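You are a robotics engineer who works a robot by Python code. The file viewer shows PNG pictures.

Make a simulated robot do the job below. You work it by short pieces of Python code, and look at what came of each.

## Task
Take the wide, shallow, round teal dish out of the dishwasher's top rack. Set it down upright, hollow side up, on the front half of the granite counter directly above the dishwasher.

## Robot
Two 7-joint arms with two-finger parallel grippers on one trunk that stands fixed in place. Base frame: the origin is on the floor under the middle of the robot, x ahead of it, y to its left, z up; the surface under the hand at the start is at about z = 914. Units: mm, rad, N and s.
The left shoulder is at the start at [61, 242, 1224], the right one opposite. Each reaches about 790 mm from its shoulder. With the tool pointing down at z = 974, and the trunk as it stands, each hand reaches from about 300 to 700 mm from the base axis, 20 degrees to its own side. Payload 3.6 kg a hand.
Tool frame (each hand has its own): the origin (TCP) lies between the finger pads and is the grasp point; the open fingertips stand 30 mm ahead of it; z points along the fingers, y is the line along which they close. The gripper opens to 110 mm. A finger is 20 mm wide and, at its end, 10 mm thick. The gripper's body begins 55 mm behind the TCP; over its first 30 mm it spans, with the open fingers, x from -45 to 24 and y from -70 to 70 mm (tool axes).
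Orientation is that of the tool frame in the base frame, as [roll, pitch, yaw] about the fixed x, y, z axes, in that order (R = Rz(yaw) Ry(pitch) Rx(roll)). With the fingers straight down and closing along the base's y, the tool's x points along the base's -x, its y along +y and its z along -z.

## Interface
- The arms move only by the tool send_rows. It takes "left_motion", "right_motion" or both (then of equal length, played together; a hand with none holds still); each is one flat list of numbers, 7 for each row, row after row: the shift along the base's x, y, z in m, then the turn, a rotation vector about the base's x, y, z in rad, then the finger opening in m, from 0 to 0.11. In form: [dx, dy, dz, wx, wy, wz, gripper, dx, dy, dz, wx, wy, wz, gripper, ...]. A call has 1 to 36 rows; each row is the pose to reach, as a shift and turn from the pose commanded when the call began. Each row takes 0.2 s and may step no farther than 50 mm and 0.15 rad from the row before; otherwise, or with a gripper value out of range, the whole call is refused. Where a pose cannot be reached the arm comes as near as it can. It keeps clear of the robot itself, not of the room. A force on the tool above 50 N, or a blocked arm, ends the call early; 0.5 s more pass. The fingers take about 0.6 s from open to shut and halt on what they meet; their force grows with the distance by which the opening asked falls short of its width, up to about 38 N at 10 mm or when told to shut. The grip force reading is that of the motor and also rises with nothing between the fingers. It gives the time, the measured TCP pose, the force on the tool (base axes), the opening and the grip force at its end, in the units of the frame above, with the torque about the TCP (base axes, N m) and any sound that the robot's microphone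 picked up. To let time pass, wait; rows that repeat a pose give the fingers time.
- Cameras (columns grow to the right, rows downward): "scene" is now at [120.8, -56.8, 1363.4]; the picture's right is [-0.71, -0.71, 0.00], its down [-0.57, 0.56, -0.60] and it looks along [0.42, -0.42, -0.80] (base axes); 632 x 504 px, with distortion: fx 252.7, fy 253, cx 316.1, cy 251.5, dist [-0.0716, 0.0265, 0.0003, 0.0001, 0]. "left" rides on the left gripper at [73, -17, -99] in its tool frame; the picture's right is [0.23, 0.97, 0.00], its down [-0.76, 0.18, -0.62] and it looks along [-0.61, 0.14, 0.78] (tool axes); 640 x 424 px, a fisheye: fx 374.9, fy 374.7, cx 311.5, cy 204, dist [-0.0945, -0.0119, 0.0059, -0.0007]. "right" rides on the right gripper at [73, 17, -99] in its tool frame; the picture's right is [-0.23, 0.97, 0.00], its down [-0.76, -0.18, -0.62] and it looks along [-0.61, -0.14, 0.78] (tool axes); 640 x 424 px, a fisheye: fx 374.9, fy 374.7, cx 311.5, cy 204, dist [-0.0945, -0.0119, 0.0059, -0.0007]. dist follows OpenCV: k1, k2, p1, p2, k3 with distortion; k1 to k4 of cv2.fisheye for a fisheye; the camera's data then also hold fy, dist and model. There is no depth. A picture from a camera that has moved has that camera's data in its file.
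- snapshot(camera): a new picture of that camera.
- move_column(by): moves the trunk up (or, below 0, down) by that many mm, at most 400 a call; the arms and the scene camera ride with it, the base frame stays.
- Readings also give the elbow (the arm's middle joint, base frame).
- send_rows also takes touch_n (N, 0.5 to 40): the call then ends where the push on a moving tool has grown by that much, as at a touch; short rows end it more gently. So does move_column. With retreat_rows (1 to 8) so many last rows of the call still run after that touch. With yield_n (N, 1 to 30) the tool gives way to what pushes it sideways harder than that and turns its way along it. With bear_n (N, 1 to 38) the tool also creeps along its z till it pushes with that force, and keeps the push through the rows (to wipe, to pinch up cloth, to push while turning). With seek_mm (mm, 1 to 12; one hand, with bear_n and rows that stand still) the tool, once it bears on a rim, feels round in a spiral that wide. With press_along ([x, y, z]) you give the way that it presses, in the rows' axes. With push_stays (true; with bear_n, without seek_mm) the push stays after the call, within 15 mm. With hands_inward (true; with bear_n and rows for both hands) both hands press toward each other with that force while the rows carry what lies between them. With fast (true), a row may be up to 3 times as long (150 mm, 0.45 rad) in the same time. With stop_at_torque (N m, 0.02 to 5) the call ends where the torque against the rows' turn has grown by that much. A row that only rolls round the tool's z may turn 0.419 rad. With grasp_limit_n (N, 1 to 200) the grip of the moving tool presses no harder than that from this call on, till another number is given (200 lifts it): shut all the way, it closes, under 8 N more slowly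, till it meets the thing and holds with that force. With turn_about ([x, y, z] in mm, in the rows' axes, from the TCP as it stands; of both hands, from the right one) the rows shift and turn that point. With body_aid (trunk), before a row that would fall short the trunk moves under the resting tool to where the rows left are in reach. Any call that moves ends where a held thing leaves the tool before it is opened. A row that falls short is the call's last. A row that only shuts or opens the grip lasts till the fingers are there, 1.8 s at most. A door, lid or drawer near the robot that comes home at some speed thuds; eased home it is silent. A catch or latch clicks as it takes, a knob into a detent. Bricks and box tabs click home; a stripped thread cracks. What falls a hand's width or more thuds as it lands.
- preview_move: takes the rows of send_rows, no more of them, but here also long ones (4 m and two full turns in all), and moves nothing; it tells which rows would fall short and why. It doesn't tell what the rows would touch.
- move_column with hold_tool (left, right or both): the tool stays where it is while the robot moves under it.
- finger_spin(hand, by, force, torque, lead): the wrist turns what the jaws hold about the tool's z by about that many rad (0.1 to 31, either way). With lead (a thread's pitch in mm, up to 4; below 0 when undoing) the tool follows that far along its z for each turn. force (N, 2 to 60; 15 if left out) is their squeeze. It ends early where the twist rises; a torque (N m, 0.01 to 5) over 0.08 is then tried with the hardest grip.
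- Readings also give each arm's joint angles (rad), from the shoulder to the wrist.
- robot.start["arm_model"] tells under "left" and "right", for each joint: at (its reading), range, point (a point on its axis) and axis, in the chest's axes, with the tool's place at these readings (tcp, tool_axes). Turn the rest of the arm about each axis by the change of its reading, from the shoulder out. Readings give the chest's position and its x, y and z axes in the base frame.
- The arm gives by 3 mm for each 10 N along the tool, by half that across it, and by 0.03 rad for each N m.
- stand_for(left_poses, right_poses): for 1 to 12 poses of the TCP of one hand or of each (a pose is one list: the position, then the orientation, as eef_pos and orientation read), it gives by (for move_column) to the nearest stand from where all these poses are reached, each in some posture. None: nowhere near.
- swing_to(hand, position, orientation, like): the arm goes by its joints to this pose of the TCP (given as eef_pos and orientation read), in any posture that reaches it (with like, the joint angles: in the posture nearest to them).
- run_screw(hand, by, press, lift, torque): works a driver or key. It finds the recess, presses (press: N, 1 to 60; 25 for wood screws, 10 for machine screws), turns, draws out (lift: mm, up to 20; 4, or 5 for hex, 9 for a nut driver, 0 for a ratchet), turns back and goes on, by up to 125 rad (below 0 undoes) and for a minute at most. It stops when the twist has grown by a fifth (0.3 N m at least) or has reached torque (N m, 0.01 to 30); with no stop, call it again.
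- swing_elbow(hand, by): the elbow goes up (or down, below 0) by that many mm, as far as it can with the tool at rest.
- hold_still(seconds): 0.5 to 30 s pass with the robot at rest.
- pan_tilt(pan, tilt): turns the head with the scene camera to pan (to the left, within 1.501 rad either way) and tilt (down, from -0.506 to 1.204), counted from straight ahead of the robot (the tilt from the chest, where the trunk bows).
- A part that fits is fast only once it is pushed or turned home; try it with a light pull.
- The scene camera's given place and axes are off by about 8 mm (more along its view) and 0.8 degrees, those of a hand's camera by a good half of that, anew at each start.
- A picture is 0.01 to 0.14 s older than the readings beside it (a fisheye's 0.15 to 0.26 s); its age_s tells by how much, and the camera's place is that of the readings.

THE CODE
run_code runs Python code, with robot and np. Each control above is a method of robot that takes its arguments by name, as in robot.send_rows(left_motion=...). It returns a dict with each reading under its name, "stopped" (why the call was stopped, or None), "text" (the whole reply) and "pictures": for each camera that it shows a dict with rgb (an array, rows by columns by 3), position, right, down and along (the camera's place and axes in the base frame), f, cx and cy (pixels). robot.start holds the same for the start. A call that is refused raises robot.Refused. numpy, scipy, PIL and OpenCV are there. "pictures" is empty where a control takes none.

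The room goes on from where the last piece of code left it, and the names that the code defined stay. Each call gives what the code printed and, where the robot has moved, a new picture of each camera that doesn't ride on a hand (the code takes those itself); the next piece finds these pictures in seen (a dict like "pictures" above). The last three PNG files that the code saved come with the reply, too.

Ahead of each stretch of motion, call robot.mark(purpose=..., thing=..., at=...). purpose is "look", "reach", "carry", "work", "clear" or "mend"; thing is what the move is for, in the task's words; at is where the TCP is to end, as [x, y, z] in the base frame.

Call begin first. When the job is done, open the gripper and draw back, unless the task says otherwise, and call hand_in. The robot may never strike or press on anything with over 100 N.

Request:
begin()

```text
The code runs in /workdir/runs/start0.
t: 0.0
left_eef_pos: [472.3, 47.5, 1257.5]
left_orientation: [3.141, 0.0, 3.141]
left_wrist_force: [-0.6, -0.1, -0.5]
left_ft_torque: [0.0, 0.01, -0.02]
left_width: 110.4
left_gripper_force: 0.0
left_joint angles: [2.269, 0.243, -1.7, 1.339, 2.85, -2.128, 1.833]
left_elbow: [321.3, 288.8, 1393.1]
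right_eef_pos: [371.3, -346.6, 1186.0]
right_orientation: [-3.141, 0.002, -3.14]
right_wrist_force: [0.4, 0.0, 0.3]
right_ft_torque: [0.0, -0.02, 0.01]
right_width: 109.9
right_gripper_force: 0.1
right_joint angles: [2.049, 1.26, -1.457, 2.054, 2.861, -2.477, 1.82]
right_elbow: [175.5, -531.5, 1272.4]
trunk travel left (down, up): [-339.0, 424.0]
chest position: [41.1, -0.1, 1224.7]
chest axes: [[0.9933, -0.0004, -0.1152], [0.0004, 1.0, 0.0002], [0.1152, -0.0002, 0.9933]]
head pan, tilt: [-0.782, 0.929]
at 0 s; pictures: scene
```

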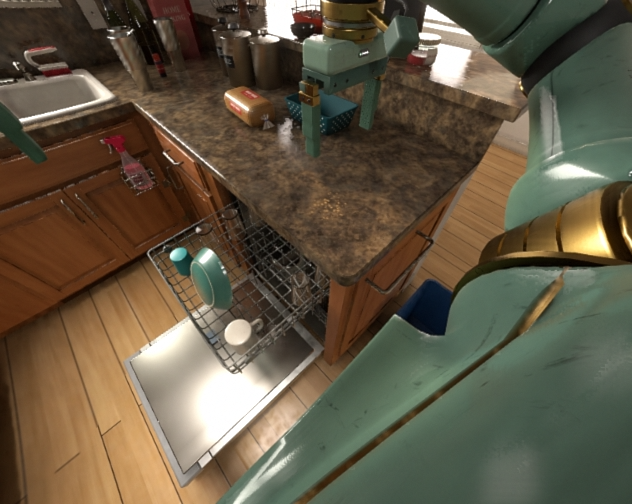

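```python
from PIL import Image
import cv2, os, json
print(robot.start.keys())
print(robot.start['arm_model'])
P={}
for c in ['scene','left','right']:
    r=robot.snapshot(camera=c)
    p=r['pictures'][c]; P[c]=p
    print(c,{k:v for k,v in p.items() if k!='rgb'})
    im=Image.fromarray(p['rgb']); im.resize((im.width*2,im.height*2),Image.LANCZOS).save(f'{c}0.png')
```

```text
dict_keys(['stopped', 'text', 't', 'left_eef_pos', 'left_orientation', 'left_wrist_force', 'left_ft_torque', 'left_width', 'left_gripper_force', 'left_joint angles', 'left_elbow', 'right_eef_pos', 'right_orientation', 'right_wrist_force', 'right_ft_torque', 'right_width', 'right_gripper_force', 'right_joint angles', 'right_elbow', 'trunk travel left (down, up)', 'chest position', 'chest axes', 'head pan, tilt', 'pictures', 'arm_model'])
{'left': {'at': [2.2684, 0.24278, -1.69925, 1.33902, 2.85012, -2.12703, 1.83329], 'range': [[-1.15192, 2.96706], [-0.40143, 2.56563], [-2.56563, 2.56563], [0.03491, 2.51327], [-2.86234, 2.86234], [-2.86234, 2.86234], [-3.00197, 3.00197]], 'point': [[19.4, 173.9, 0.2], [19.4, 241.9, 0.2], [89.0, 264.4, 58.6], [259.1, 288.9, 196.4], [318.0, 220.9, 231.9], [401.9, 48.2, 270.5], [408.3, 48.2, 215.9]], 'axis': [[0.0, -1.0, 0.0002], [-0.6427, 0.0001, 0.7661], [-0.7437, -0.2405, -0.6238], [0.6138, 0.1242, -0.7796], [-0.4287, 0.8817, -0.197], [-0.8885, 0.2247, 0.4001], [-0.1155, 0.0005, 0.9933]], 'slides': [False, False, False, False, False, False, False], 'tcp': [423.9, 48.1, 81.8], 'tool_axes': [[-0.9933, -0.0003, -0.1155], [-0.0002, 1.0, -0.0005], [0.1155, -0.0005, -0.9933]]}, 'right': {'at': [2.04832, 1.26065, -1.45787, 2.05443, 2.8599, -2.47592, 1.82125], 'range': [[-1.15192, 2.96706], [-0.40143, 2.56563], [-2.56563, 2.56563], [0.03491, 2.51327], [-2.86234, 2.86234], [-2.86234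, 2.86234], [-3.00197, 3.00197]], 'point': [[19.4, -173.5, 0.2], [19.4, -241.5, 0.2], [44.7, -330.6, 13.4], [126.9, -529.8, 59.7], [197.3, -484.7, 108.2], [309.3, -345.4, 188.2], [315.8, -345.5, 133.6]], 'axis': [[0.0, -1.0, 0.0002], [0.46, -0.0001, -0.8879], [0.271, -0.9523, 0.1406], [-0.5523, -0.0342, 0.8329], [0.572, 0.7113, 0.4085], [0.8915, 0.2153, -0.3987], [0.1173, -0.0014, -0.9931]], 'slides': [False, False, False, False, False, False, False], 'tcp': [331.6, -345.6, -0.4], 'tool_axes': [[-0.9931, -0.0017, -0.1172], [-0.0015, 1.0, -0.0016], [0.1173, -0.0014, -0.9931]]}}
scene {'position': array([ 120.8,  -56.8, 1363.4]), 'right': array([-7.054e-01, -7.088e-01,  2.000e-04]), 'down': array([-0.5677,  0.5647, -0.599 ]), 'along': array([ 0.4244, -0.4226, -0.8008]), 'f': 252.7, 'cx': 316.1, 'cy': 251.5, 'fy': 253.0, 'dist': array([-0.0716,  0.0265,  0.0003,  0.0001,  0.    ]), 'model': 'radial', 'age_s': 0.03}
left {'position': array([ 400. ,   29.7, 1356.2]), 'right': array([-2.281e-01,  9.737e-01, -2.000e-04]), 'down': array([0.7613, 0.1785, 0.6233]), 'along': array([ 0.6069,  0.142 , -0.7819]), 'f': 374.9, 'cx': 311.5, 'cy': 204.0, 'fy': 374.7, 'dist': array([-0.0945, -0.0119,  0.0059, -0.0007]), 'model': 'fisheye', 'age_s': 0.186}
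right {'position': array([ 297.5, -328.9, 1284.4]), 'right': array([ 0.2265,  0.974 , -0.0011]), 'down': array([ 0.7601, -0.1761,  0.6254]), 'along': array([ 0.609 , -0.1425, -0.7803]), 'f': 374.9, 'cx': 311.5, 'cy': 204.0, 'fy': 374.7, 'dist': array([-0.0945, -0.0119,  0.0059, -0.0007]), 'model': 'fisheye', 'age_s': 0.209}
at 0 s; pictures: scene0.png, left0.png, right0.png
```

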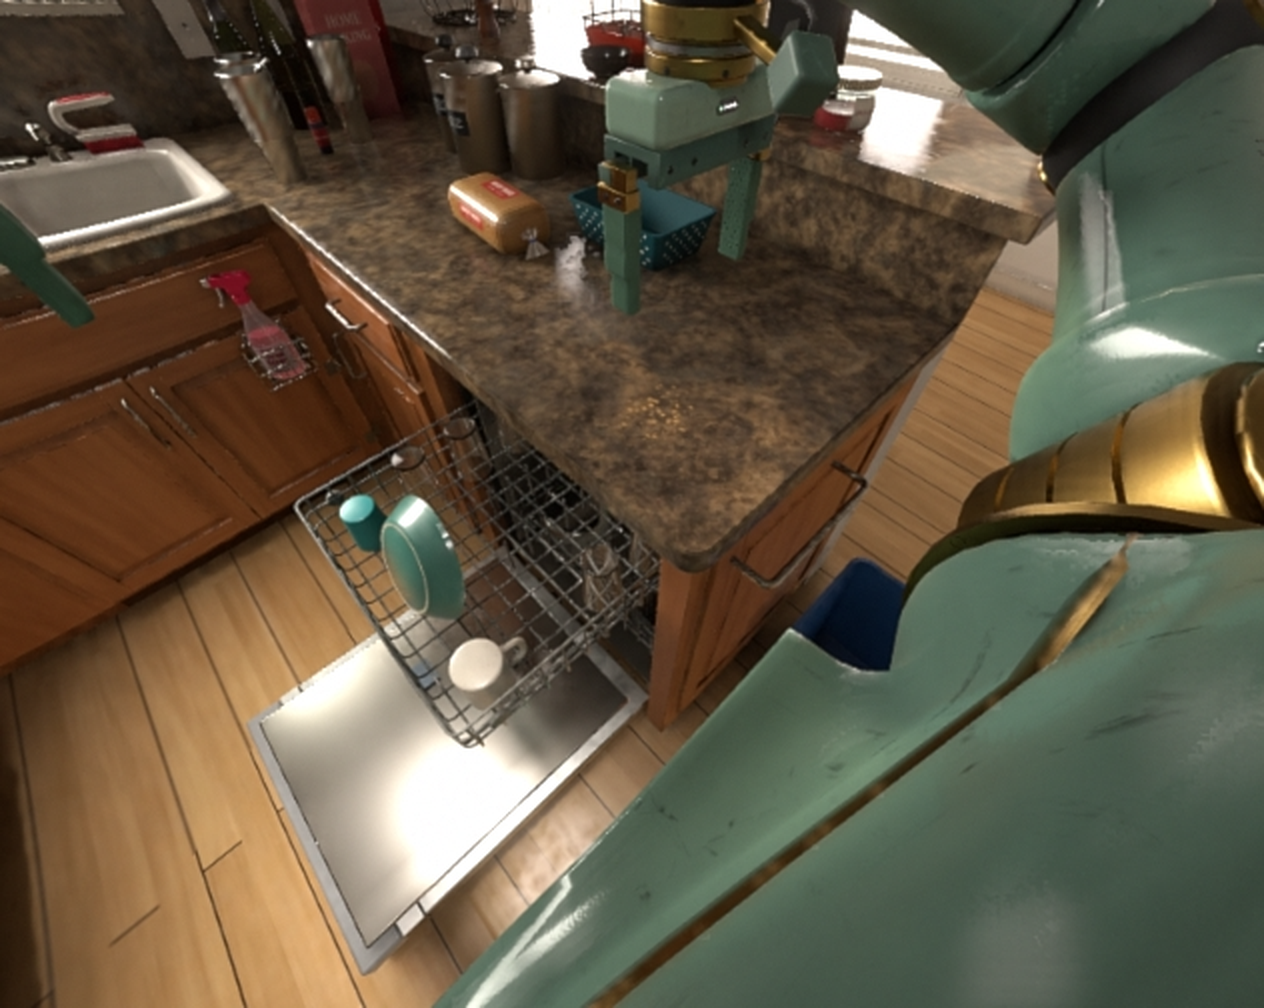

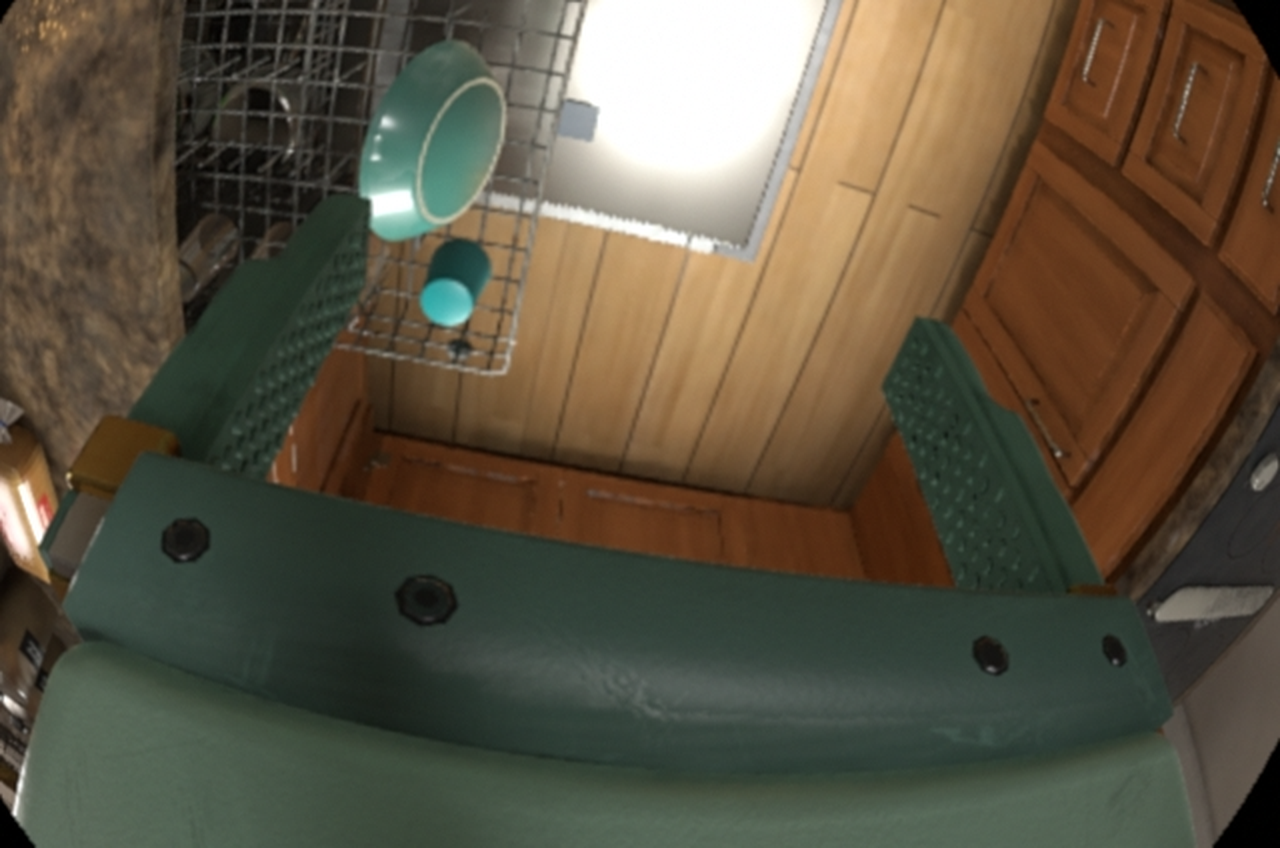

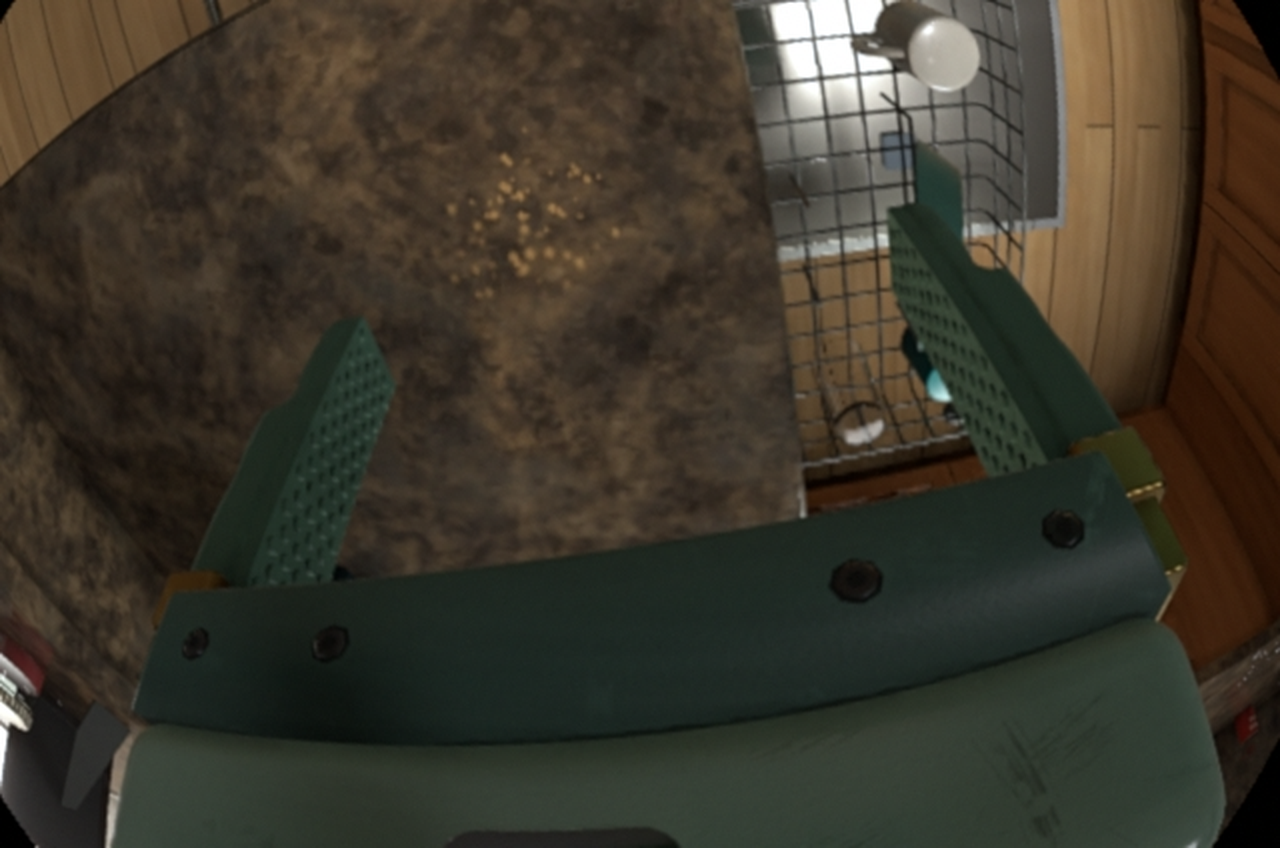

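```python
def KD(p):
    return np.array([[p['f'],0,p['cx']],[0,p['fy'],p['cy']],[0,0,1.]]), np.array(p['dist'],float)
def Rc(p):
    M=np.array([p['right'],p['down'],p['along']],float).T
    u,s,vt=np.linalg.svd(M); return u@vt
def ray(p,uv):
    K,D=KD(p); pts=np.array(uv,float).reshape(-1,1,2)
    if p['model']=='fisheye': n=cv2.fisheye.undistortPoints(pts,K,D)
    else: n=cv2.undistortPointsIter(pts,K,D,None,None,(3,100,1e-9))
    n=n.reshape(-1,2); d=np.c_[n,np.ones(len(n))]@Rc(p).T
    return (d/np.linalg.norm(d,axis=1)[:,None]).squeeze()
def proj(p,X):
    K,D=KD(p); X=(np.array(X,float).reshape(-1,3)-p['position'])@Rc(p)
    if p['model']=='fisheye': uv,_=cv2.fisheye.projectPoints(X.reshape(-1,1,3),np.zeros(3),np.zeros(3),K,D)
    else: uv,_=cv2.projectPoints(X.reshape(-1,1,3),np.zeros(3),np.zeros(3),K,D)
    return uv.reshape(-1,2).squeeze()
def onz(p,uv,z):
    d=ray(p,uv).reshape(-1,3); o=p['position']
    return (o+d*((z-o[2])/d[:,2])[:,None]).squeeze()
def tri(obs):
    A=np.zeros((3,3));b=np.zeros(3)
    for p,uv in obs:
        d=ray(p,uv);M=np.eye(3)-np.outer(d,d);A+=M;b+=M@p['position']
    X=np.linalg.solve(A,b)
    return X,[np.round(proj(p,X)-uv,1) for p,uv in obs]
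from PIL import ImageDraw
def crop(p,box,s,name,pts=None,gamma=1.0,grid=10,lines=None):
    a=(255*(p['rgb']/255.)**gamma).astype(np.uint8)
    im=Image.fromarray(a).crop(box); im=im.resize((im.width*s,im.height*s),Image.BICUBIC)
    d=ImageDraw.Draw(im)
    f=lambda q:((q[0]-box[0]+.5)*s,(q[1]-box[1]+.5)*s)
    for u in range((box[0]//grid+1)*grid,box[2],grid):
        x=f((u,0))[0]; d.line([(x,0),(x,6)],fill='yellow'); d.text((x-8,8),str(u),fill='yellow')
    for v in range((box[1]//grid+1)*grid,box[3],grid):
        y=f((0,v))[1]; d.line([(0,y),(6,y)],fill='yellow'); d.text((8,y-5),str(v),fill='yellow')
    if pts is not None:
        for q in pts:
            x,y=f(q); d.ellipse([x-1.5,y-1.5,x+1.5,y+1.5],fill='red')
    if lines:
        for L,col in lines: d.line([f(q) for q in L],fill=col)
    im.save(name)
np.set_printoptions(suppress=True,precision=3,linewidth=160)
crop(P['scene'],(160,225,270,335),9,'a.png')
crop(P['left'],(160,5,290,175),6,'b.png')
crop(P['right'],(400,0,540,230),5,'c.png',gamma=0.6)
print('counter edge',onz(P['scene'],[(133,103),(220,180),(280,232),(338,280),(348,282),(358,273),(450,187),(482,152)],914))
print('edge right cam',onz(P['right'],[(366,0),(386,120),(402,250),(135,0),(0,92)],914))
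print('edge left cam',onz(P['left'],[(93,0),(88,100),(92,165)],914))
print('crumbs',onz(P['right'],[(252,79),(225,104),(228,139),(243,147),(290,131),(308,116),(299,88)],914))
print('crumbs',onz(P['scene'],[(330,206)],914))
print('backsplash',onz(P['scene'],[(470,162),(420,135),(385,118)],914))
print('bread,basket',onz(P['scene'],[(255,127),(270,129),(228,108),(327,135),(352,125)],914))
```

```text
counter edge [[1479.643 -297.83   914.   ]
 [ 735.267 -279.019  914.   ]
 [ 459.839 -274.064  914.   ]
 [ 275.646 -274.4    914.   ]
 [ 258.041 -285.373  914.   ]
 [ 257.372 -316.565  914.   ]
 [ 253.463 -722.275  914.   ]
 [ 263.061 -973.243  914.   ]]
edge right cam [[ 348.809 -286.377  914.   ]
 [ 488.81  -288.913  914.   ]
 [ 699.915 -287.684  914.   ]
 [ 272.224 -516.79   914.   ]
 [ 267.483 -807.887  914.   ]]
edge left cam [[ 467.616 -257.348  914.   ]
 [ 626.8   -257.506  914.   ]
 [ 745.71  -259.193  914.   ]]
crumbs [[ 408.746 -419.261  914.   ]
 [ 428.812 -456.875  914.   ]
 [ 471.874 -468.182  914.   ]
 [ 486.593 -454.449  914.   ]
 [ 479.77  -396.257  914.   ]
 [ 466.204 -372.455  914.   ]
 [ 431.489 -373.95   914.   ]]
crumbs [ 437.312 -422.389  914.   ]
backsplash [[ 266.437 -886.154  914.   ]
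 [ 463.774 -914.319  914.   ]
 [ 624.068 -928.614  914.   ]]
bread,basket [[ 915.14  -534.452  914.   ]
 [ 863.782 -563.186  914.   ]
 [1125.771 -552.844  914.   ]
 [ 689.42  -676.075  914.   ]
 [ 675.316 -793.841  914.   ]]
at 0 s; pictures: a.png, b.png, c.png
```

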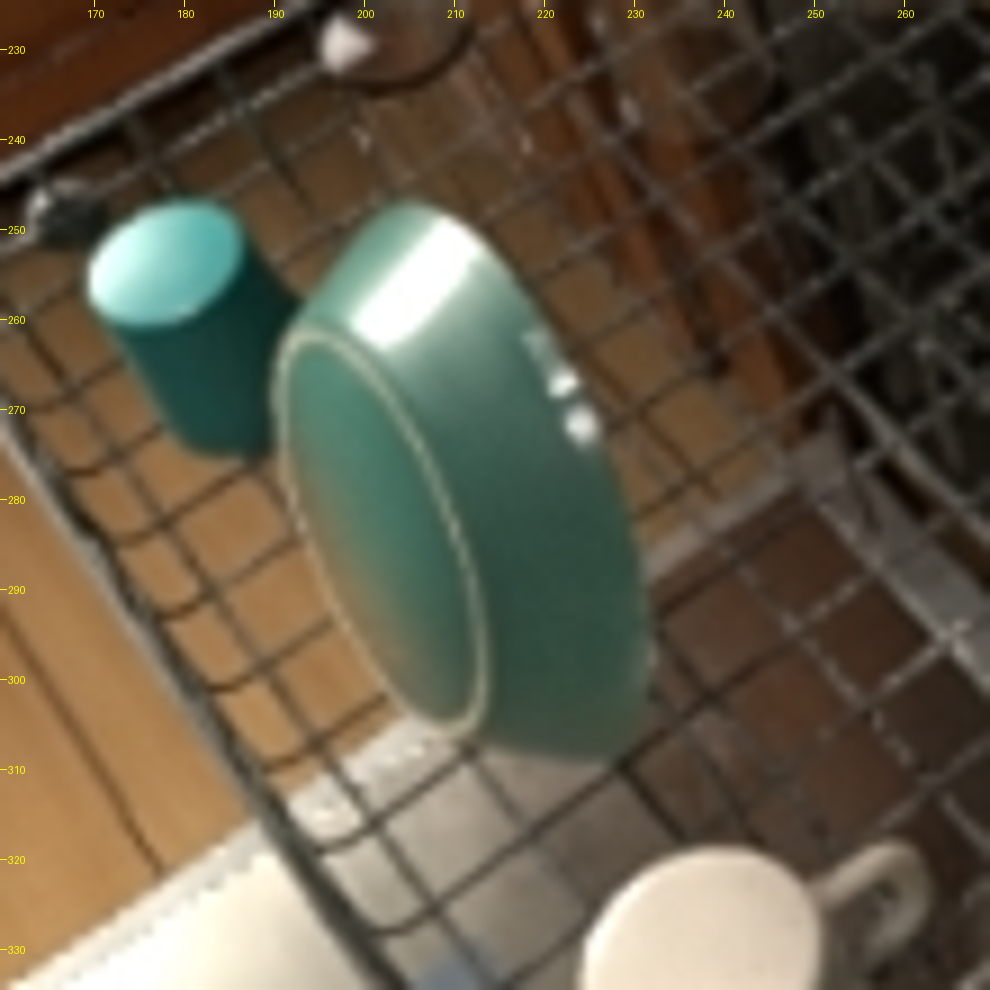

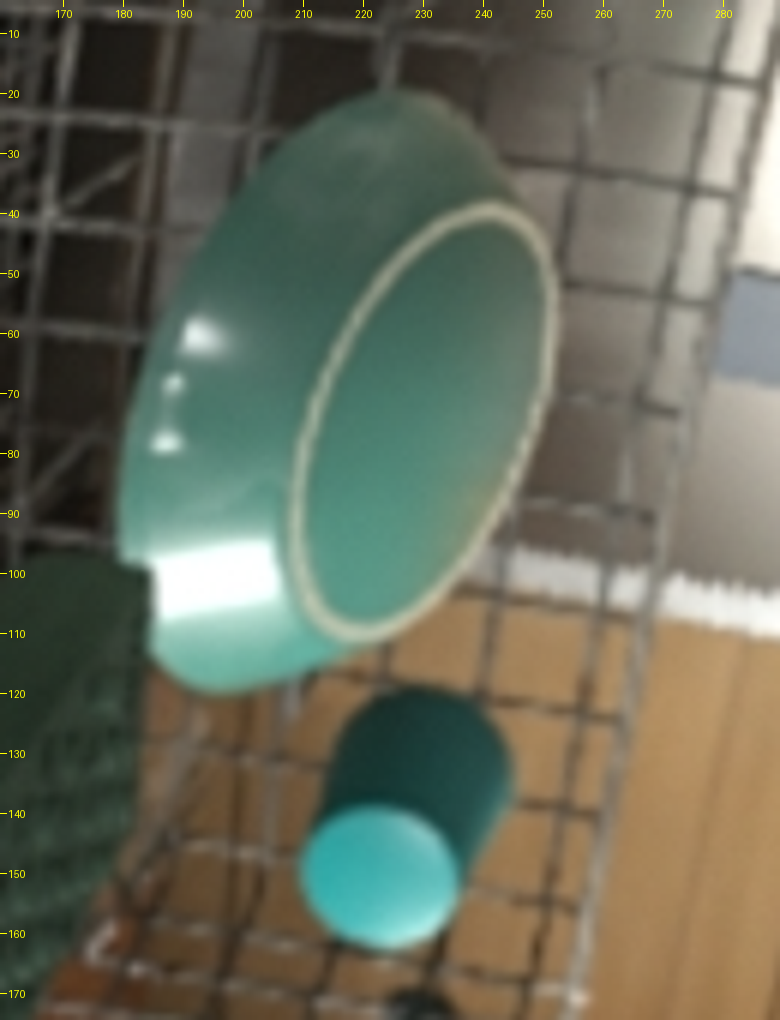

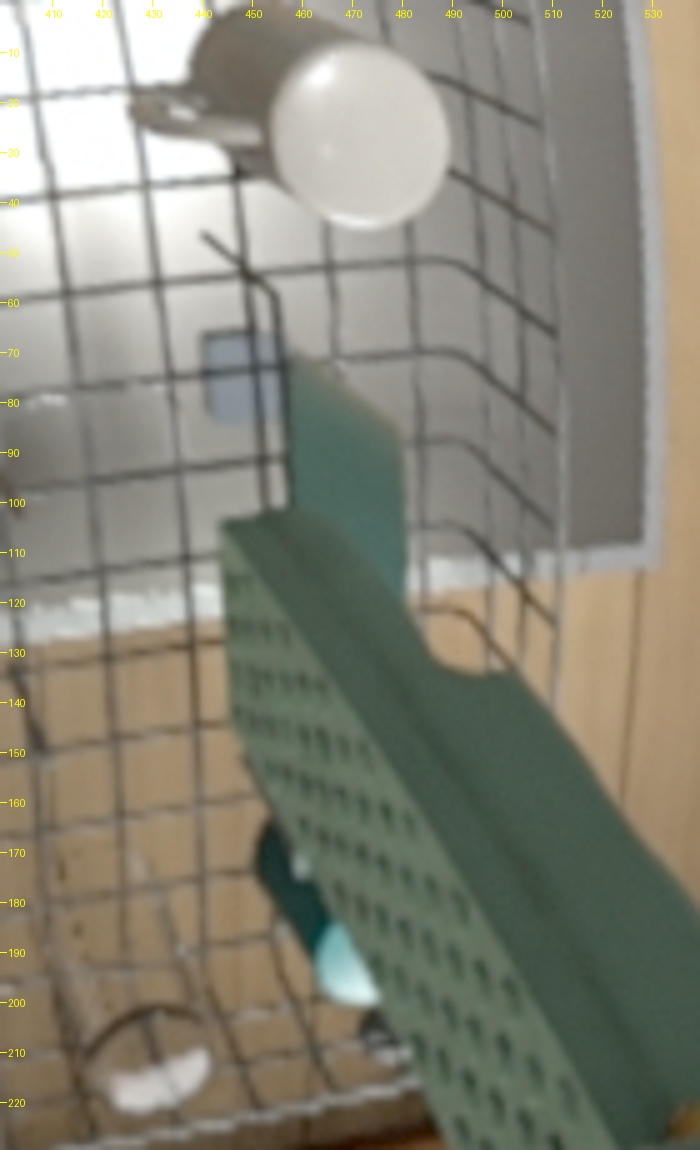

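```python
from scipy.optimize import least_squares
from scipy.spatial.transform import Rotation as Rot
def un(pts,box,s): return np.array(pts,float)/s-.5+np.array(box[:2])
sf=un([(310,333),(283,370),(281,430),(297,510),(335,600),(385,682),(425,721),(455,727),(480,690),(479,620),(455,525),(420,447),(380,383),(345,346)],(160,225),9)
sr=un([(410,201),(445,211),(490,255),(540,325),(590,415),(627,510),(649,600),(653,670),(640,735),(615,758)],(160,225),9)
lf=un([(490,208),(445,224),(390,276),(340,357),(308,445),(296,530),(310,600),(355,634),(410,612),(470,548),(520,460),(548,370),(552,290),(530,228)],(160,5),6)
lr=un([(400,89),(350,102),(290,145),(230,215),(180,295),(140,385),(120,480),(118,540),(160,665),(215,692),(440,100)],(160,5),6)
rr=un([(292,355),(290,420),(293,500)],(400,0),5)
rf=un([(398,430),(404,500),(407,590)],(400,0),5)
def circ(c,n,r,N=360):
    n=n/np.linalg.norm(n); a=np.cross(n,[0.1,0,1.]) if abs(n[2])<.9 else np.cross(n,[0,1.,0]);a/=np.linalg.norm(a);b=np.cross(n,a)
    t=np.linspace(0,2*np.pi,N+1); return c+r*(np.outer(np.cos(t),a)+np.outer(np.sin(t),b))
def dpoly(L,q):
    A=L[:-1];B=L[1:];AB=B-A
    t=np.clip((((q[:,None]-A)*AB).sum(2))/(AB**2).sum(1),0,1)
    return np.linalg.norm(A+t[...,None]*AB-q[:,None],axis=2).min(1)
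def model(x):
    c=x[:3]; n=np.array([x[3],-1,x[4]]);n/=np.linalg.norm(n)
    return c,n,circ(c,n,x[5]),circ(c+n*x[6],n,x[7])
def res(x,obs):
    c,n,F,R=model(x)
    return np.concatenate([w*dpoly(proj(p,F if k=='f' else R),q) for p,k,q,w in obs])
c0,e=tri([(P['scene'],sf.mean(0)),(P['left'],lf.mean(0))]);print(c0,e)
obs=[(P['scene'],'f',sf,1),(P['scene'],'r',sr,1),(P['left'],'f',lf,1),(P['left'],'r',lr,1),(P['right'],'r',rr,1),(P['right'],'f',rf,1)]
for o in (obs[:4],obs):
    s=least_squares(res,np.r_[c0,0,0,65,45,95],args=(o,));print(s.x,np.sqrt((s.fun**2).mean()))
print('cup',tri([(P['scene'],un([(165,262)],(160,225),9)[0]),(P['left'],un([(378,876)],(160,5),6)[0]),(P['right'],(474,191))]))
print('mug',tri([(P['scene'],(237.5,331.5)),(P['right'],un([(360,136)],(400,0),5)[0])]))
print('rack corner',tri([(P['scene'],(147.5,253)),(P['left'],(252,186))]))
print('door corner',tri([(P['scene'],(124,361.5)),(P['left'],(377,130)),(P['right'],(532,113))]))
print('soap',tri([(P['left'],(289,60)),(P['right'],(449,74))]))
print('glass',tri([(P['scene'],(204,228)),(P['right'],(429,211))]))
```

```text
[651.084 -74.758 674.623] [array([-0.4,  0.6]), array([-1.1,  0.2])]
[660.383 -73.298 658.707  -0.022  -0.401  76.034  43.638 110.51 ] 0.5662746921866136
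[656.781 -72.079 666.349  -0.034  -0.391  76.254  44.446 109.265] 0.7683715984245689
cup (array([844.409, -72.622, 646.878]), [array([-1. ,  0.6]), array([-0.8, -1. ]), array([-0.6,  0.8])])
mug (array([452.942, -69.536, 655.544]), [array([-0.2, -0.1]), array([-0.2, -0.3])])
rack corner (array([941.219,   6.713, 633.051]), [array([-0.5,  0.6]), array([-1.1,  0.2])])
door corner (array([946.667, 399.72 , 141.083]), [array([-1.1,  1.3]), array([-1.2, -0.9]), array([0. , 1.1])])
soap (array([754.982,  38.24 , 140.118]), [array([ 0.8, -1.4]), array([-0.2,  1.6])])
glass (array([ 829.807, -196.884,  699.135]), [array([0.1, 0.1]), array([0.1, 0.2])])
at 0 s; pictures: none, as the robot has not moved
```

```python
AM=robot.start['arm_model']
def fk(q,hand='right',cp=None,ca=None):
    m=AM[hand]
    cp=np.array(robot.start['chest position'] if cp is None else cp); C=np.array(robot.start['chest axes'] if ca is None else ca).T
    R=np.eye(3);t=np.zeros(3);pts=[];axs=[]
    for i in range(7):
        p=np.array(m['point'][i]);a=np.array(m['axis'][i]);a=a/np.linalg.norm(a)
        pts.append(R@p+t);axs.append(R@a)
        Ri=Rot.from_rotvec(a*(q[i]-m['at'][i])).as_matrix()
        t=R@(p-Ri@p)+t;R=R@Ri
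    tcp=R@np.array(m['tcp'])+t;T=R@np.array(m['tool_axes']).T
    return C@tcp+cp,C@T,np.array(pts)@C.T+cp,np.array(axs)@C.T
q0=np.array(robot.start['right_joint angles'])
tcp,T,pts,axs=fk(q0);print(tcp,T,pts,axs,sep='\n')
for q4 in (0.035,0.2,0.5,0.8,1.0,1.3):
    q=q0.copy();q[3]=q4;p=fk(q)[2];print(q4,np.linalg.norm(p[5]-p[1]))
def Rtool(theta,a):
    th=np.radians(theta);a=np.radians(a)
    d=np.array([0,np.cos(th),-np.sin(th)]);y=np.array([0,np.sin(th),np.cos(th)])
    z=np.cos(a)*d+np.sin(a)*np.array([1.,0,0]);return np.c_[np.cross(y,z),y,z]
def pose(p,R): return [float(v) for v in p]+[float(v) for v in Rot.from_matrix(R).as_euler('xyz')]
for a in (0,15,25,35):
    ps=[pose((657,-125,763),Rtool(63,a)),pose((657,-68,760),Rtool(40,a))]
    for h in ('right','left'):
        r=robot.stand_for(**{h+'_poses':ps});print(a,h,r['text'])
# overlay of arm axis and gripper box on the scene picture
S=P['scene']
def box(x0,x1,y0,y1,z0,z1):
    V=np.array([[x,y,z] for x in (x0,x1) for y in (y0,y1) for z in (z0,z1)],float)
    return [V[[i,j]] for i in range(8) for j in range(i) if bin(i^j).count('1')==1]
L=[(proj(S,e@T.T+tcp),'red') for e in box(-45,24,-70,70,-85,-55)+box(-10,10,55,65,-55,30)+box(-10,10,-65,-55,-55,30)]
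L.append((proj(S,np.linspace(tcp,pts[5],10)),'yellow'))
L.append((proj(S,np.linspace(pts[4],pts[5],10)),'yellow'))
crop(S,(280,0,632,220),4,'a.png',lines=L,grid=20)
c,n,F,Rr=model(s.x)
crop(S,(140,190,350,390),5,'b.png',lines=[(proj(S,F),'red'),(proj(S,Rr),'red')],gamma=.7)
crop(P['left'],(80,0,300,200),5,'c.png',lines=[(proj(P['left'],F),'red'),(proj(P['left'],Rr),'red')],gamma=.7)
```

```text
[ 370.387 -345.717 1186.532]
[[-1.    -0.004  0.003]
 [-0.004  1.    -0.001]
 [-0.003 -0.001 -1.   ]]
[[  60.324 -173.608 1222.629]
 [  60.296 -241.608 1222.615]
 [  86.959 -330.702 1232.833]
 [ 173.947 -529.884 1269.442]
 [ 249.406 -484.806 1309.638]
 [ 369.784 -345.543 1376.437]
 [ 370.002 -345.635 1321.454]]
[[-0.    -1.    -0.   ]
 [ 0.355 -0.    -0.935]
 [ 0.285 -0.952  0.109]
 [-0.454 -0.034  0.89 ]
 [ 0.615  0.711  0.341]
 [ 0.84   0.216 -0.498]
 [ 0.003 -0.001 -1.   ]]
0.035 600.9441911240253
0.2 602.8407365470614
0.5 595.8086387191141
0.8 575.41795715394
1.0 554.6181752338625
1.3 513.1322130161385
0 right by: -300.0
0 left by: None
15 right by: -300.0
15 left by: None
25 right by: -200.0
25 left by: None
35 right by: -200.0
35 left by: None
at 0 s; pictures: scene, a.png, b.png, c.png
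```

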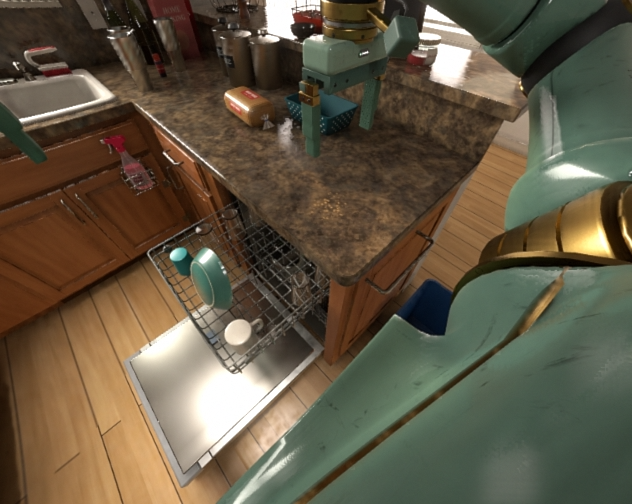

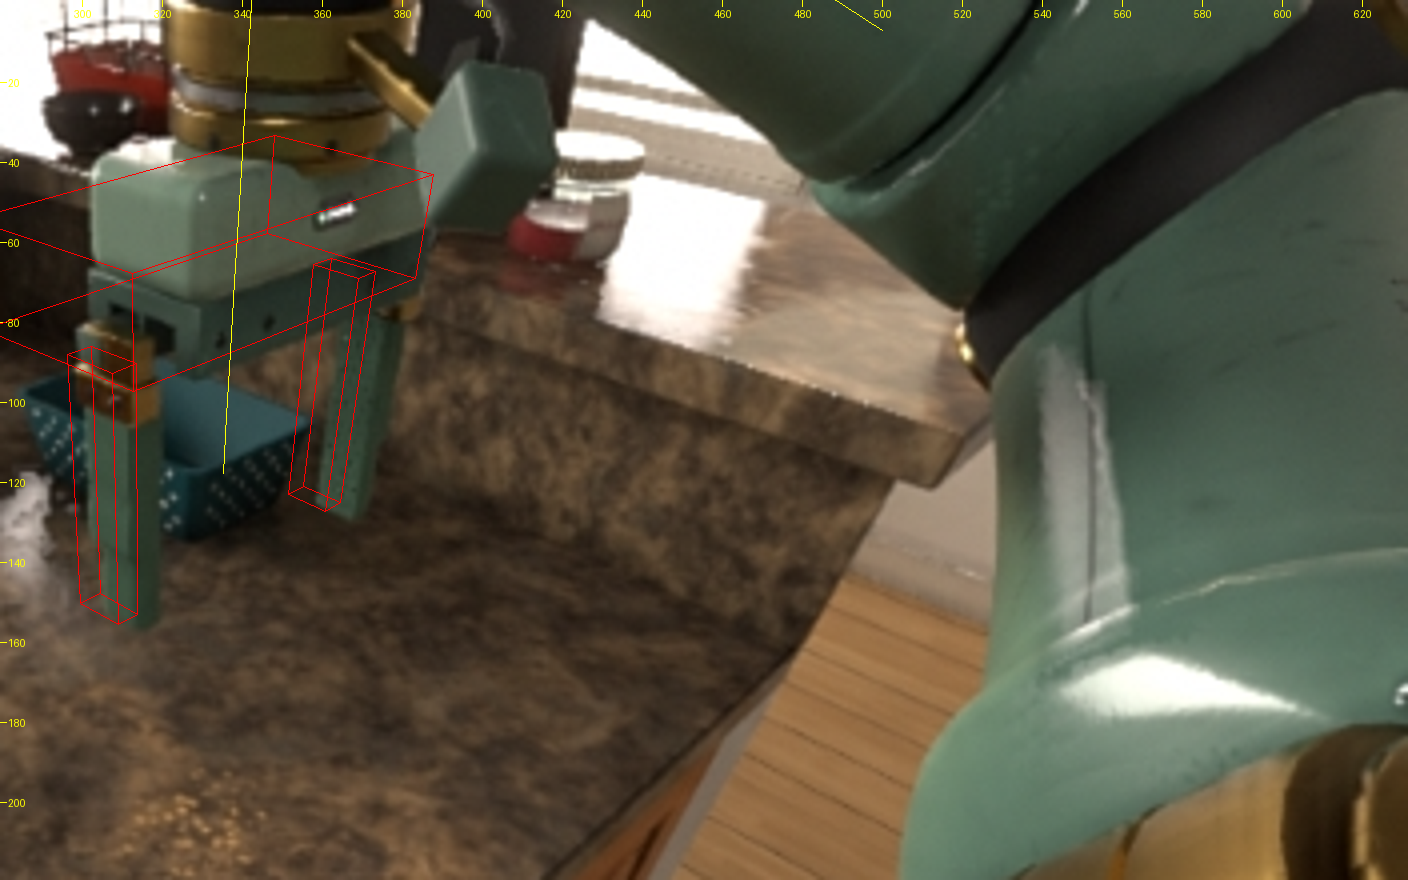

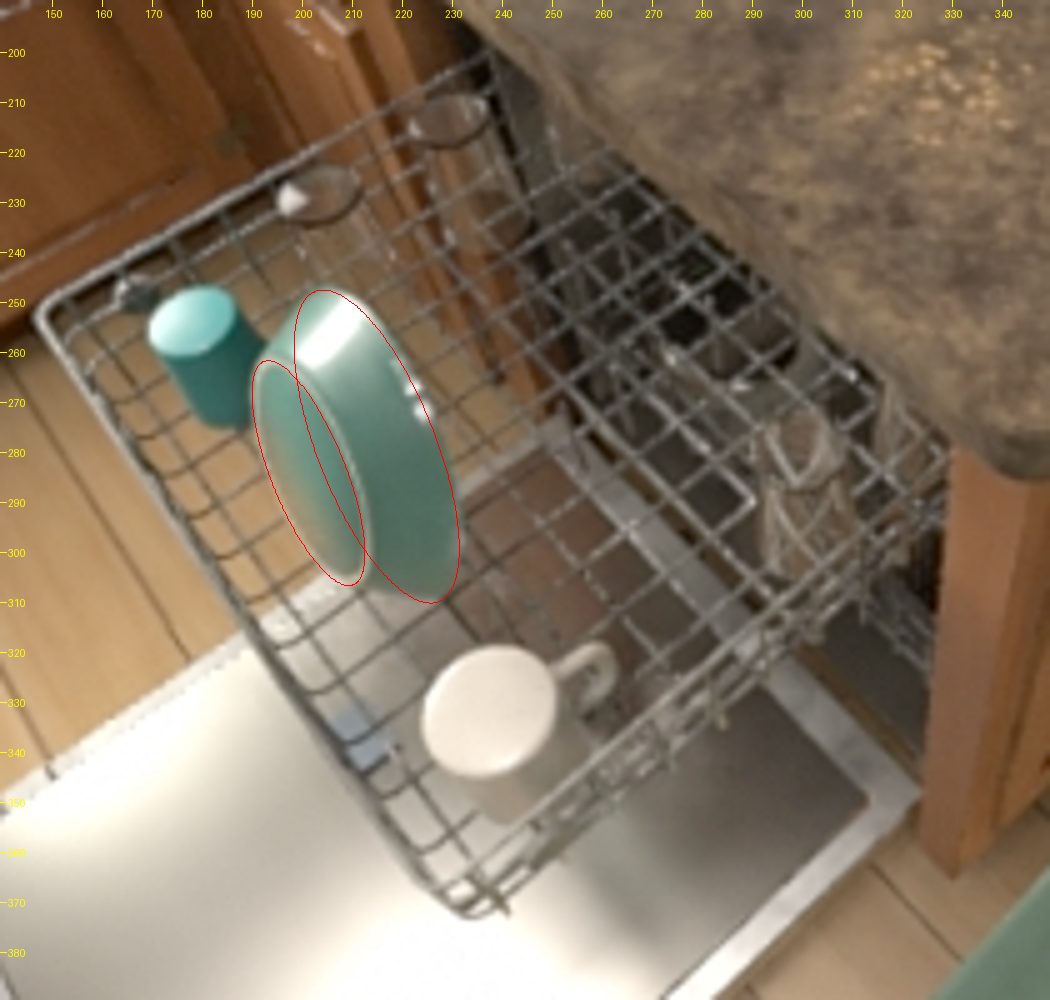

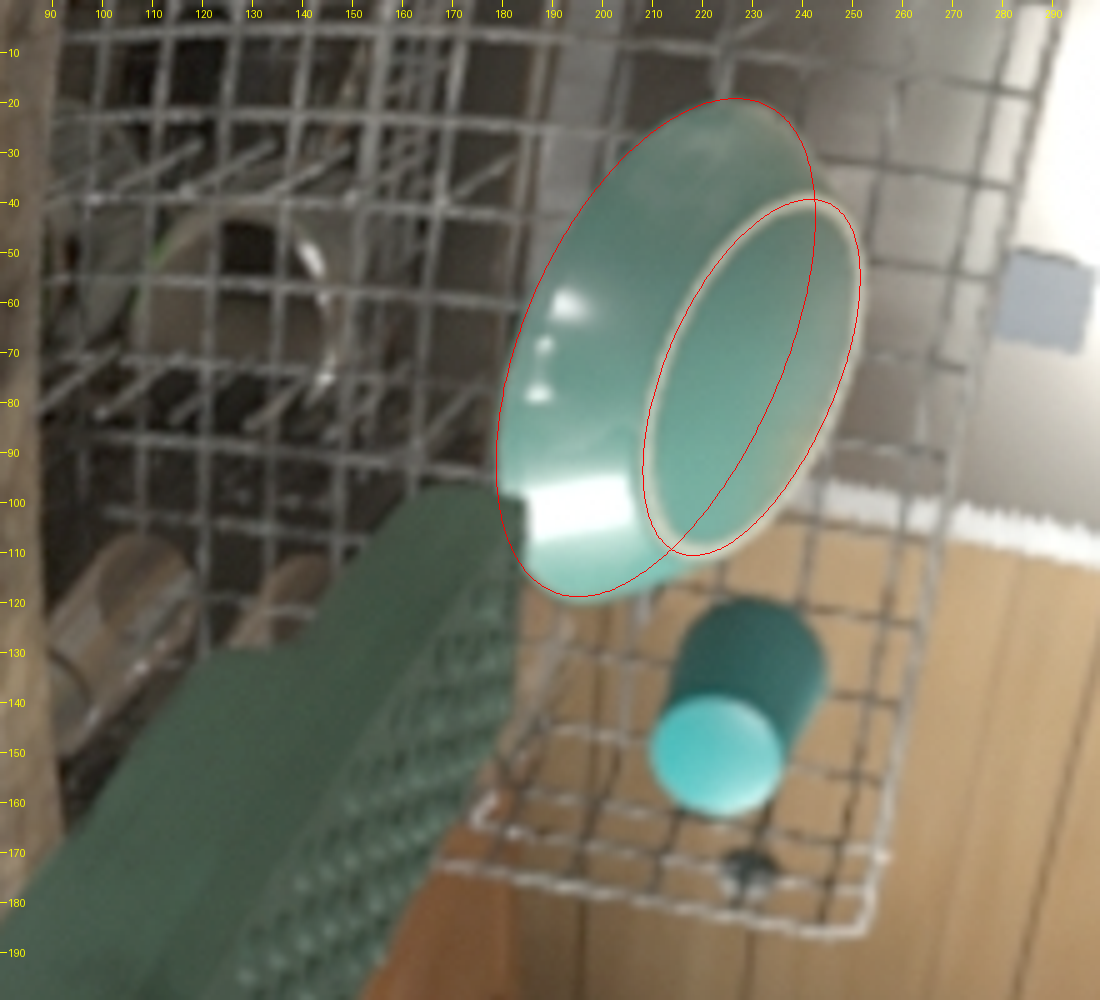

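```python
import time
def linedist(p,uv,a,d):
    r=ray(p,uv);nn=np.cross(r,d);nn/=np.linalg.norm(nn)
    A=np.c_[r,-d,nn];sol=np.linalg.solve(A,a-p['position']);return round(abs(sol[2]),1),round(sol[1],1)
for uv in [(428,5),(455,24),(482,46),(500,60),(520,76)]:
    print('forearm r, s from wrist',linedist(S,uv,pts[5],-axs[4]))
for uv in [(321,10),(378,10)]: print('flange',linedist(S,uv,tcp,-T[:,2]))
for uv in [(528,120),(527,170),(508,200)]: print('upper',linedist(S,uv,pts[1],axs[2]))
# probe reach for stands
def by(x,z,R=Rtool(90,45)):
    w=np.array([x,-242,z]);r=robot.stand_for(right_poses=[pose(w+190*R[:,2],R)]);return r.get('by')
t=time.time()
for z in (1000,900,800,700,600):
    print(z,[(x,by(x,z)) for x in range(480,760,30)])
print(time.time()-t)
```

```text
forearm r, s from wrist (np.float64(26.7), np.float64(114.2))
forearm r, s from wrist (np.float64(28.8), np.float64(156.6))
forearm r, s from wrist (np.float64(33.2), np.float64(206.3))
forearm r, s from wrist (np.float64(36.0), np.float64(242.5))
forearm r, s from wrist (np.float64(39.7), np.float64(287.0))
flange (np.float64(23.4), np.float64(122.1))
flange (np.float64(40.2), np.float64(123.5))
upper (np.float64(36.0), np.float64(211.9))
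upper (np.float64(30.9), np.float64(117.9))
upper (np.float64(42.0), np.float64(71.4))
1000 [(480, 0.0), (510, -100.0), (540, -100.0), (570, -200.0), (600, -200.0), (630, -300.0), (660, -300.0), (690, -300.0), (720, -300.0), (750, -300.0)]
900 [(480, -100.0), (510, -100.0), (540, -200.0), (570, -200.0), (600, -200.0), (630, -300.0), (660, -300.0), (690, -300.0), (720, -300.0), (750, -300.0)]
800 [(480, -200.0), (510, -200.0), (540, -200.0), (570, -200.0), (600, -300.0), (630, -300.0), (660, -300.0), (690, -300.0), (720, -300.0), (750, None)]
700 [(480, -200.0), (510, -300.0), (540, -300.0), (570, -300.0), (600, -300.0), (630, -300.0), (660, -300.0), (690, -300.0), (720, None), (750, None)]
600 [(480, -300.0), (510, -300.0), (540, -300.0), (570, -300.0), (600, -300.0), (630, -300.0), (660, -300.0), (690, None), (720, None), (750, None)]
2.8808553218841553
at 0 s; pictures: scene
```

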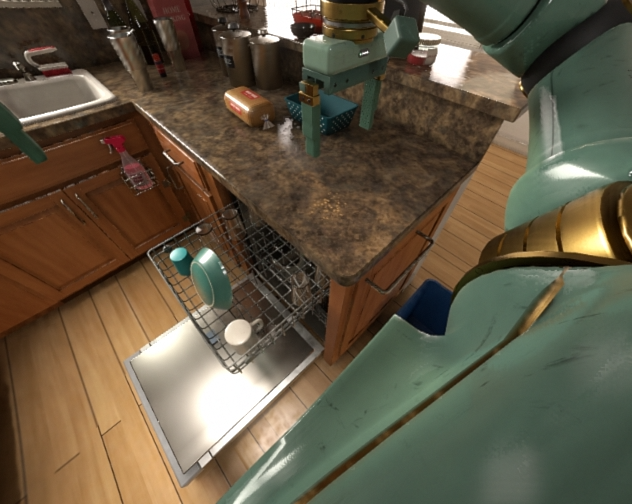

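```python
CP0=np.array(robot.start['chest position']);CA0=np.array(robot.start['chest axes'])
LIM=np.array(AM['right']['range'])
def swivel(pts):
    s,e,w=pts[1],pts[3],pts[5];d=(w-s)/np.linalg.norm(w-s)
    out=np.cross(d,[0,0,1.]);out/=np.linalg.norm(out);up=np.cross(out,d)
    return np.degrees(np.arctan2((e-s)@up,(e-s)@out))
def ik(p,R,sw,qi,dz=0,cp=None,ca=None):
    cp=CP0+[0,0,dz] if cp is None else cp
    def f(q):
        t,T,pts,_=fk(q,cp=cp,ca=ca)
        return np.r_[(t-p)/100,Rot.from_matrix(T@R.T).as_rotvec(),np.radians(swivel(pts)-sw)]
    r=least_squares(f,qi,method='lm');return r.x,np.abs(r.fun).max()
def dcounter(X):
    lo=np.array([257,-950,876]);hi=np.array([1500,-287,914]);X=np.atleast_2d(X)
    return np.linalg.norm(np.maximum(np.maximum(lo-X,X-hi),0),axis=1)
def clear(q,dz=0,cp=None,ca=None):
    cp=CP0+[0,0,dz] if cp is None else cp
    t,T,pts,axs=fk(q,cp=cp,ca=ca)
    fa=np.linspace(pts[5],pts[5]-axs[4]*290,30)
    return round(dcounter(fa).min()),round(dcounter(np.linspace(pts[5],t,20)).min())
def Rx(d): return Rot.from_rotvec([np.radians(d),0,0]).as_matrix()
def Ry(d): return Rot.from_rotvec([0,np.radians(d),0]).as_matrix()
def Rz(d): return Rot.from_rotvec([0,0,np.radians(d)]).as_matrix()
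def interp(A,B,N):
    rv=Rot.from_matrix(B[1]@A[1].T).as_rotvec()
    return [(np.array(A[0])+(np.array(B[0])-A[0])*k/N,Rot.from_rotvec(rv*k/N).as_matrix()@A[1]) for k in range(1,N+1)]
for a,dz in ((30,-120),(35,-100)):
  W=[(tcp,T),((600,-130,900),Rtool(70,a)),((657,-125,763),Rtool(63,a)),((657,-68,760),Rtool(40,a)),((640,-80,1100),Rtool(60,a)),((640,-330,955),Rtool(128,a))]
  for sw in (0,30,60):
    q=q0.copy();print('a',a,'dz',dz,'sw',sw)
    for i in range(1,len(W)):
        for p,R in interp(W[i-1],W[i],6): q,e=ik(p,R,sw,q,dz)
        print('  ',q.round(2),round(e,3),'OK' if ((q>LIM[:,0])&(q<LIM[:,1])).all() else 'LIM',clear(q,dz),fk(q,cp=CP0+[0,0,dz])[2][3].round())
print(swivel(fk(q0)[2]))
rv=Rot.from_matrix(Rtool(70,35)@T.T).as_rotvec()
r=robot.preview_move(right_motion=[.2,.21,-.18,*rv,.08]);print(r)
```

```text
a 30 dz -120 sw 0
   [ 1.59  0.66 -1.59  1.65  1.47 -1.12  1.5 ] 0.0 OK (148, 143) [ 323. -410. 1077.]
   [ 1.34  0.46 -1.6   1.12  1.5  -0.67  1.03] 0.0 OK (34, 87) [ 335. -354. 1001.]
   [ 1.26  0.38 -1.61  0.98  2.24 -0.37  0.34] 0.0 OK (12, 94) [ 334. -331.  979.]
   [ 1.94  0.47 -1.52  1.32  1.98 -1.26  1.38] 0.0 OK (267, 278) [ 342. -358. 1176.]
   [ 1.65  0.67 -1.57  1.47  1.35 -1.93  1.24] 0.0 OK (173, 41) [ 322. -413. 1093.]
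a 30 dz -120 sw 30
   [ 2.01  0.54 -2.2   1.65  1.57 -0.67  1.53] 0.0 OK (172, 143) [ 330. -382. 1176.]
   [ 1.61  0.38 -2.17  1.12  1.82 -0.34  0.97] 0.0 OK (60, 87) [ 357. -334. 1064.]
   [ 1.5   0.31 -2.16  0.98  3.55 -0.27 -0.6 ] 0.0 LIM (41, 94) [ 357. -314. 1031.]
   [ 2.26  0.4  -2.09  1.32  2.35 -0.88  1.14] 0.0 OK (342, 278) [ 317. -340. 1253.]
   [ 2.04  0.57 -2.21  1.47  1.53 -1.54  1.29] 0.0 OK (180, 41) [ 325. -389. 1182.]
a 30 dz -120 sw 60
   [ 2.27  0.26 -2.68  1.65  1.8  -0.21  1.41] 0.0 LIM (173, 143) [ 329. -309. 1249.]
   [ 1.79  0.18 -2.67  1.12  3.53 -0.13 -0.42] 0.0 LIM (78, 87) [ 371. -283. 1110.]
   [ 1.66  0.13 -2.67  0.98  4.58 -0.49 -1.08] 0.0 LIM (68, 93) [ 371. -270. 1069.]
   [ 2.5   0.19 -2.58  1.31  3.04 -0.64  0.63] 0.0 LIM (351, 278) [ 292. -285. 1310.]
   [ 2.27  0.31 -2.71  1.47  1.71 -1.12  1.27] 0.0 LIM (180, 41) [ 326. -324. 1248.]
a 35 dz -100 sw 0
   [ 1.53  0.67 -1.6   1.69  1.26 -1.06  1.61] 0.0 OK (144, 143) [ 319. -413. 1082.]
   [ 1.28  0.46 -1.61  1.13  1.24 -0.56  1.18] 0.0 OK (33, 91) [ 329. -353. 1007.]
   [ 1.22  0.37 -1.63  0.98  2.13 -0.22  0.34] 0.0 OK (14, 101) [ 328. -328.  985.]
   [ 1.89  0.51 -1.52  1.43  1.78 -1.17  1.48] 0.0 OK (272, 278) [ 340. -369. 1182.]
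   [ 1.59  0.72 -1.57  1.53  1.2  -1.82  1.24] 0.0 OK (168, 41) [ 314. -424. 1099.]
a 35 dz -100 sw 30
   [ 1.96  0.55 -2.22  1.69  1.24 -0.65  1.8 ] 0.0 OK (168, 143) [ 333. -384. 1182.]
   [ 1.56  0.37 -2.18  1.13  1.28 -0.25  1.44] 0.0 OK (59, 91) [ 355. -332. 1069.]
   [ 1.45  0.3  -2.17  0.98  4.16 -0.2  -1.25] 0.0 LIM (45, 101) [ 354. -310. 1036.]
   [ 2.25  0.43 -2.1   1.43  4.83  0.75 -2.22] 0.0 LIM (341, 278) [ 317. -350. 1267.]
   [ 2.01  0.6  -2.22  1.53  3.66  1.47 -2.63] 0.0 LIM (172, 41) [ 322. -399. 1192.]
a 35 dz -100 sw 60
   [ 2.22  0.25 -2.69  1.69  0.87 -0.25  2.34] 0.0 LIM (168, 143) [ 336. -308. 1256.]
   [ 1.74  0.17 -2.68  1.13 -0.95 -0.09  4.04] 0.0 LIM (79, 91) [ 371. -281. 1114.]
   [ 1.61  0.12 -2.67  0.98 -1.37 -0.48  4.88] 0.0 LIM (73, 101) [ 369. -265. 1073.]
   [ 2.5   0.2  -2.59  1.43 -3.47 -0.43  7.02] 0.0 LIM (346, 278) [ 291. -289. 1329.]
   [ 2.25  0.33 -2.73  1.53 -4.78 -1.06  7.7 ] 0.0 LIM (172, 41) [ 328. -331. 1260.]
-10.203773058542552
{'stopped': None, 'text': 'every row is in reach', 'every row is in reach': '', 'pictures': {}}
at 0 s; pictures: scene
```

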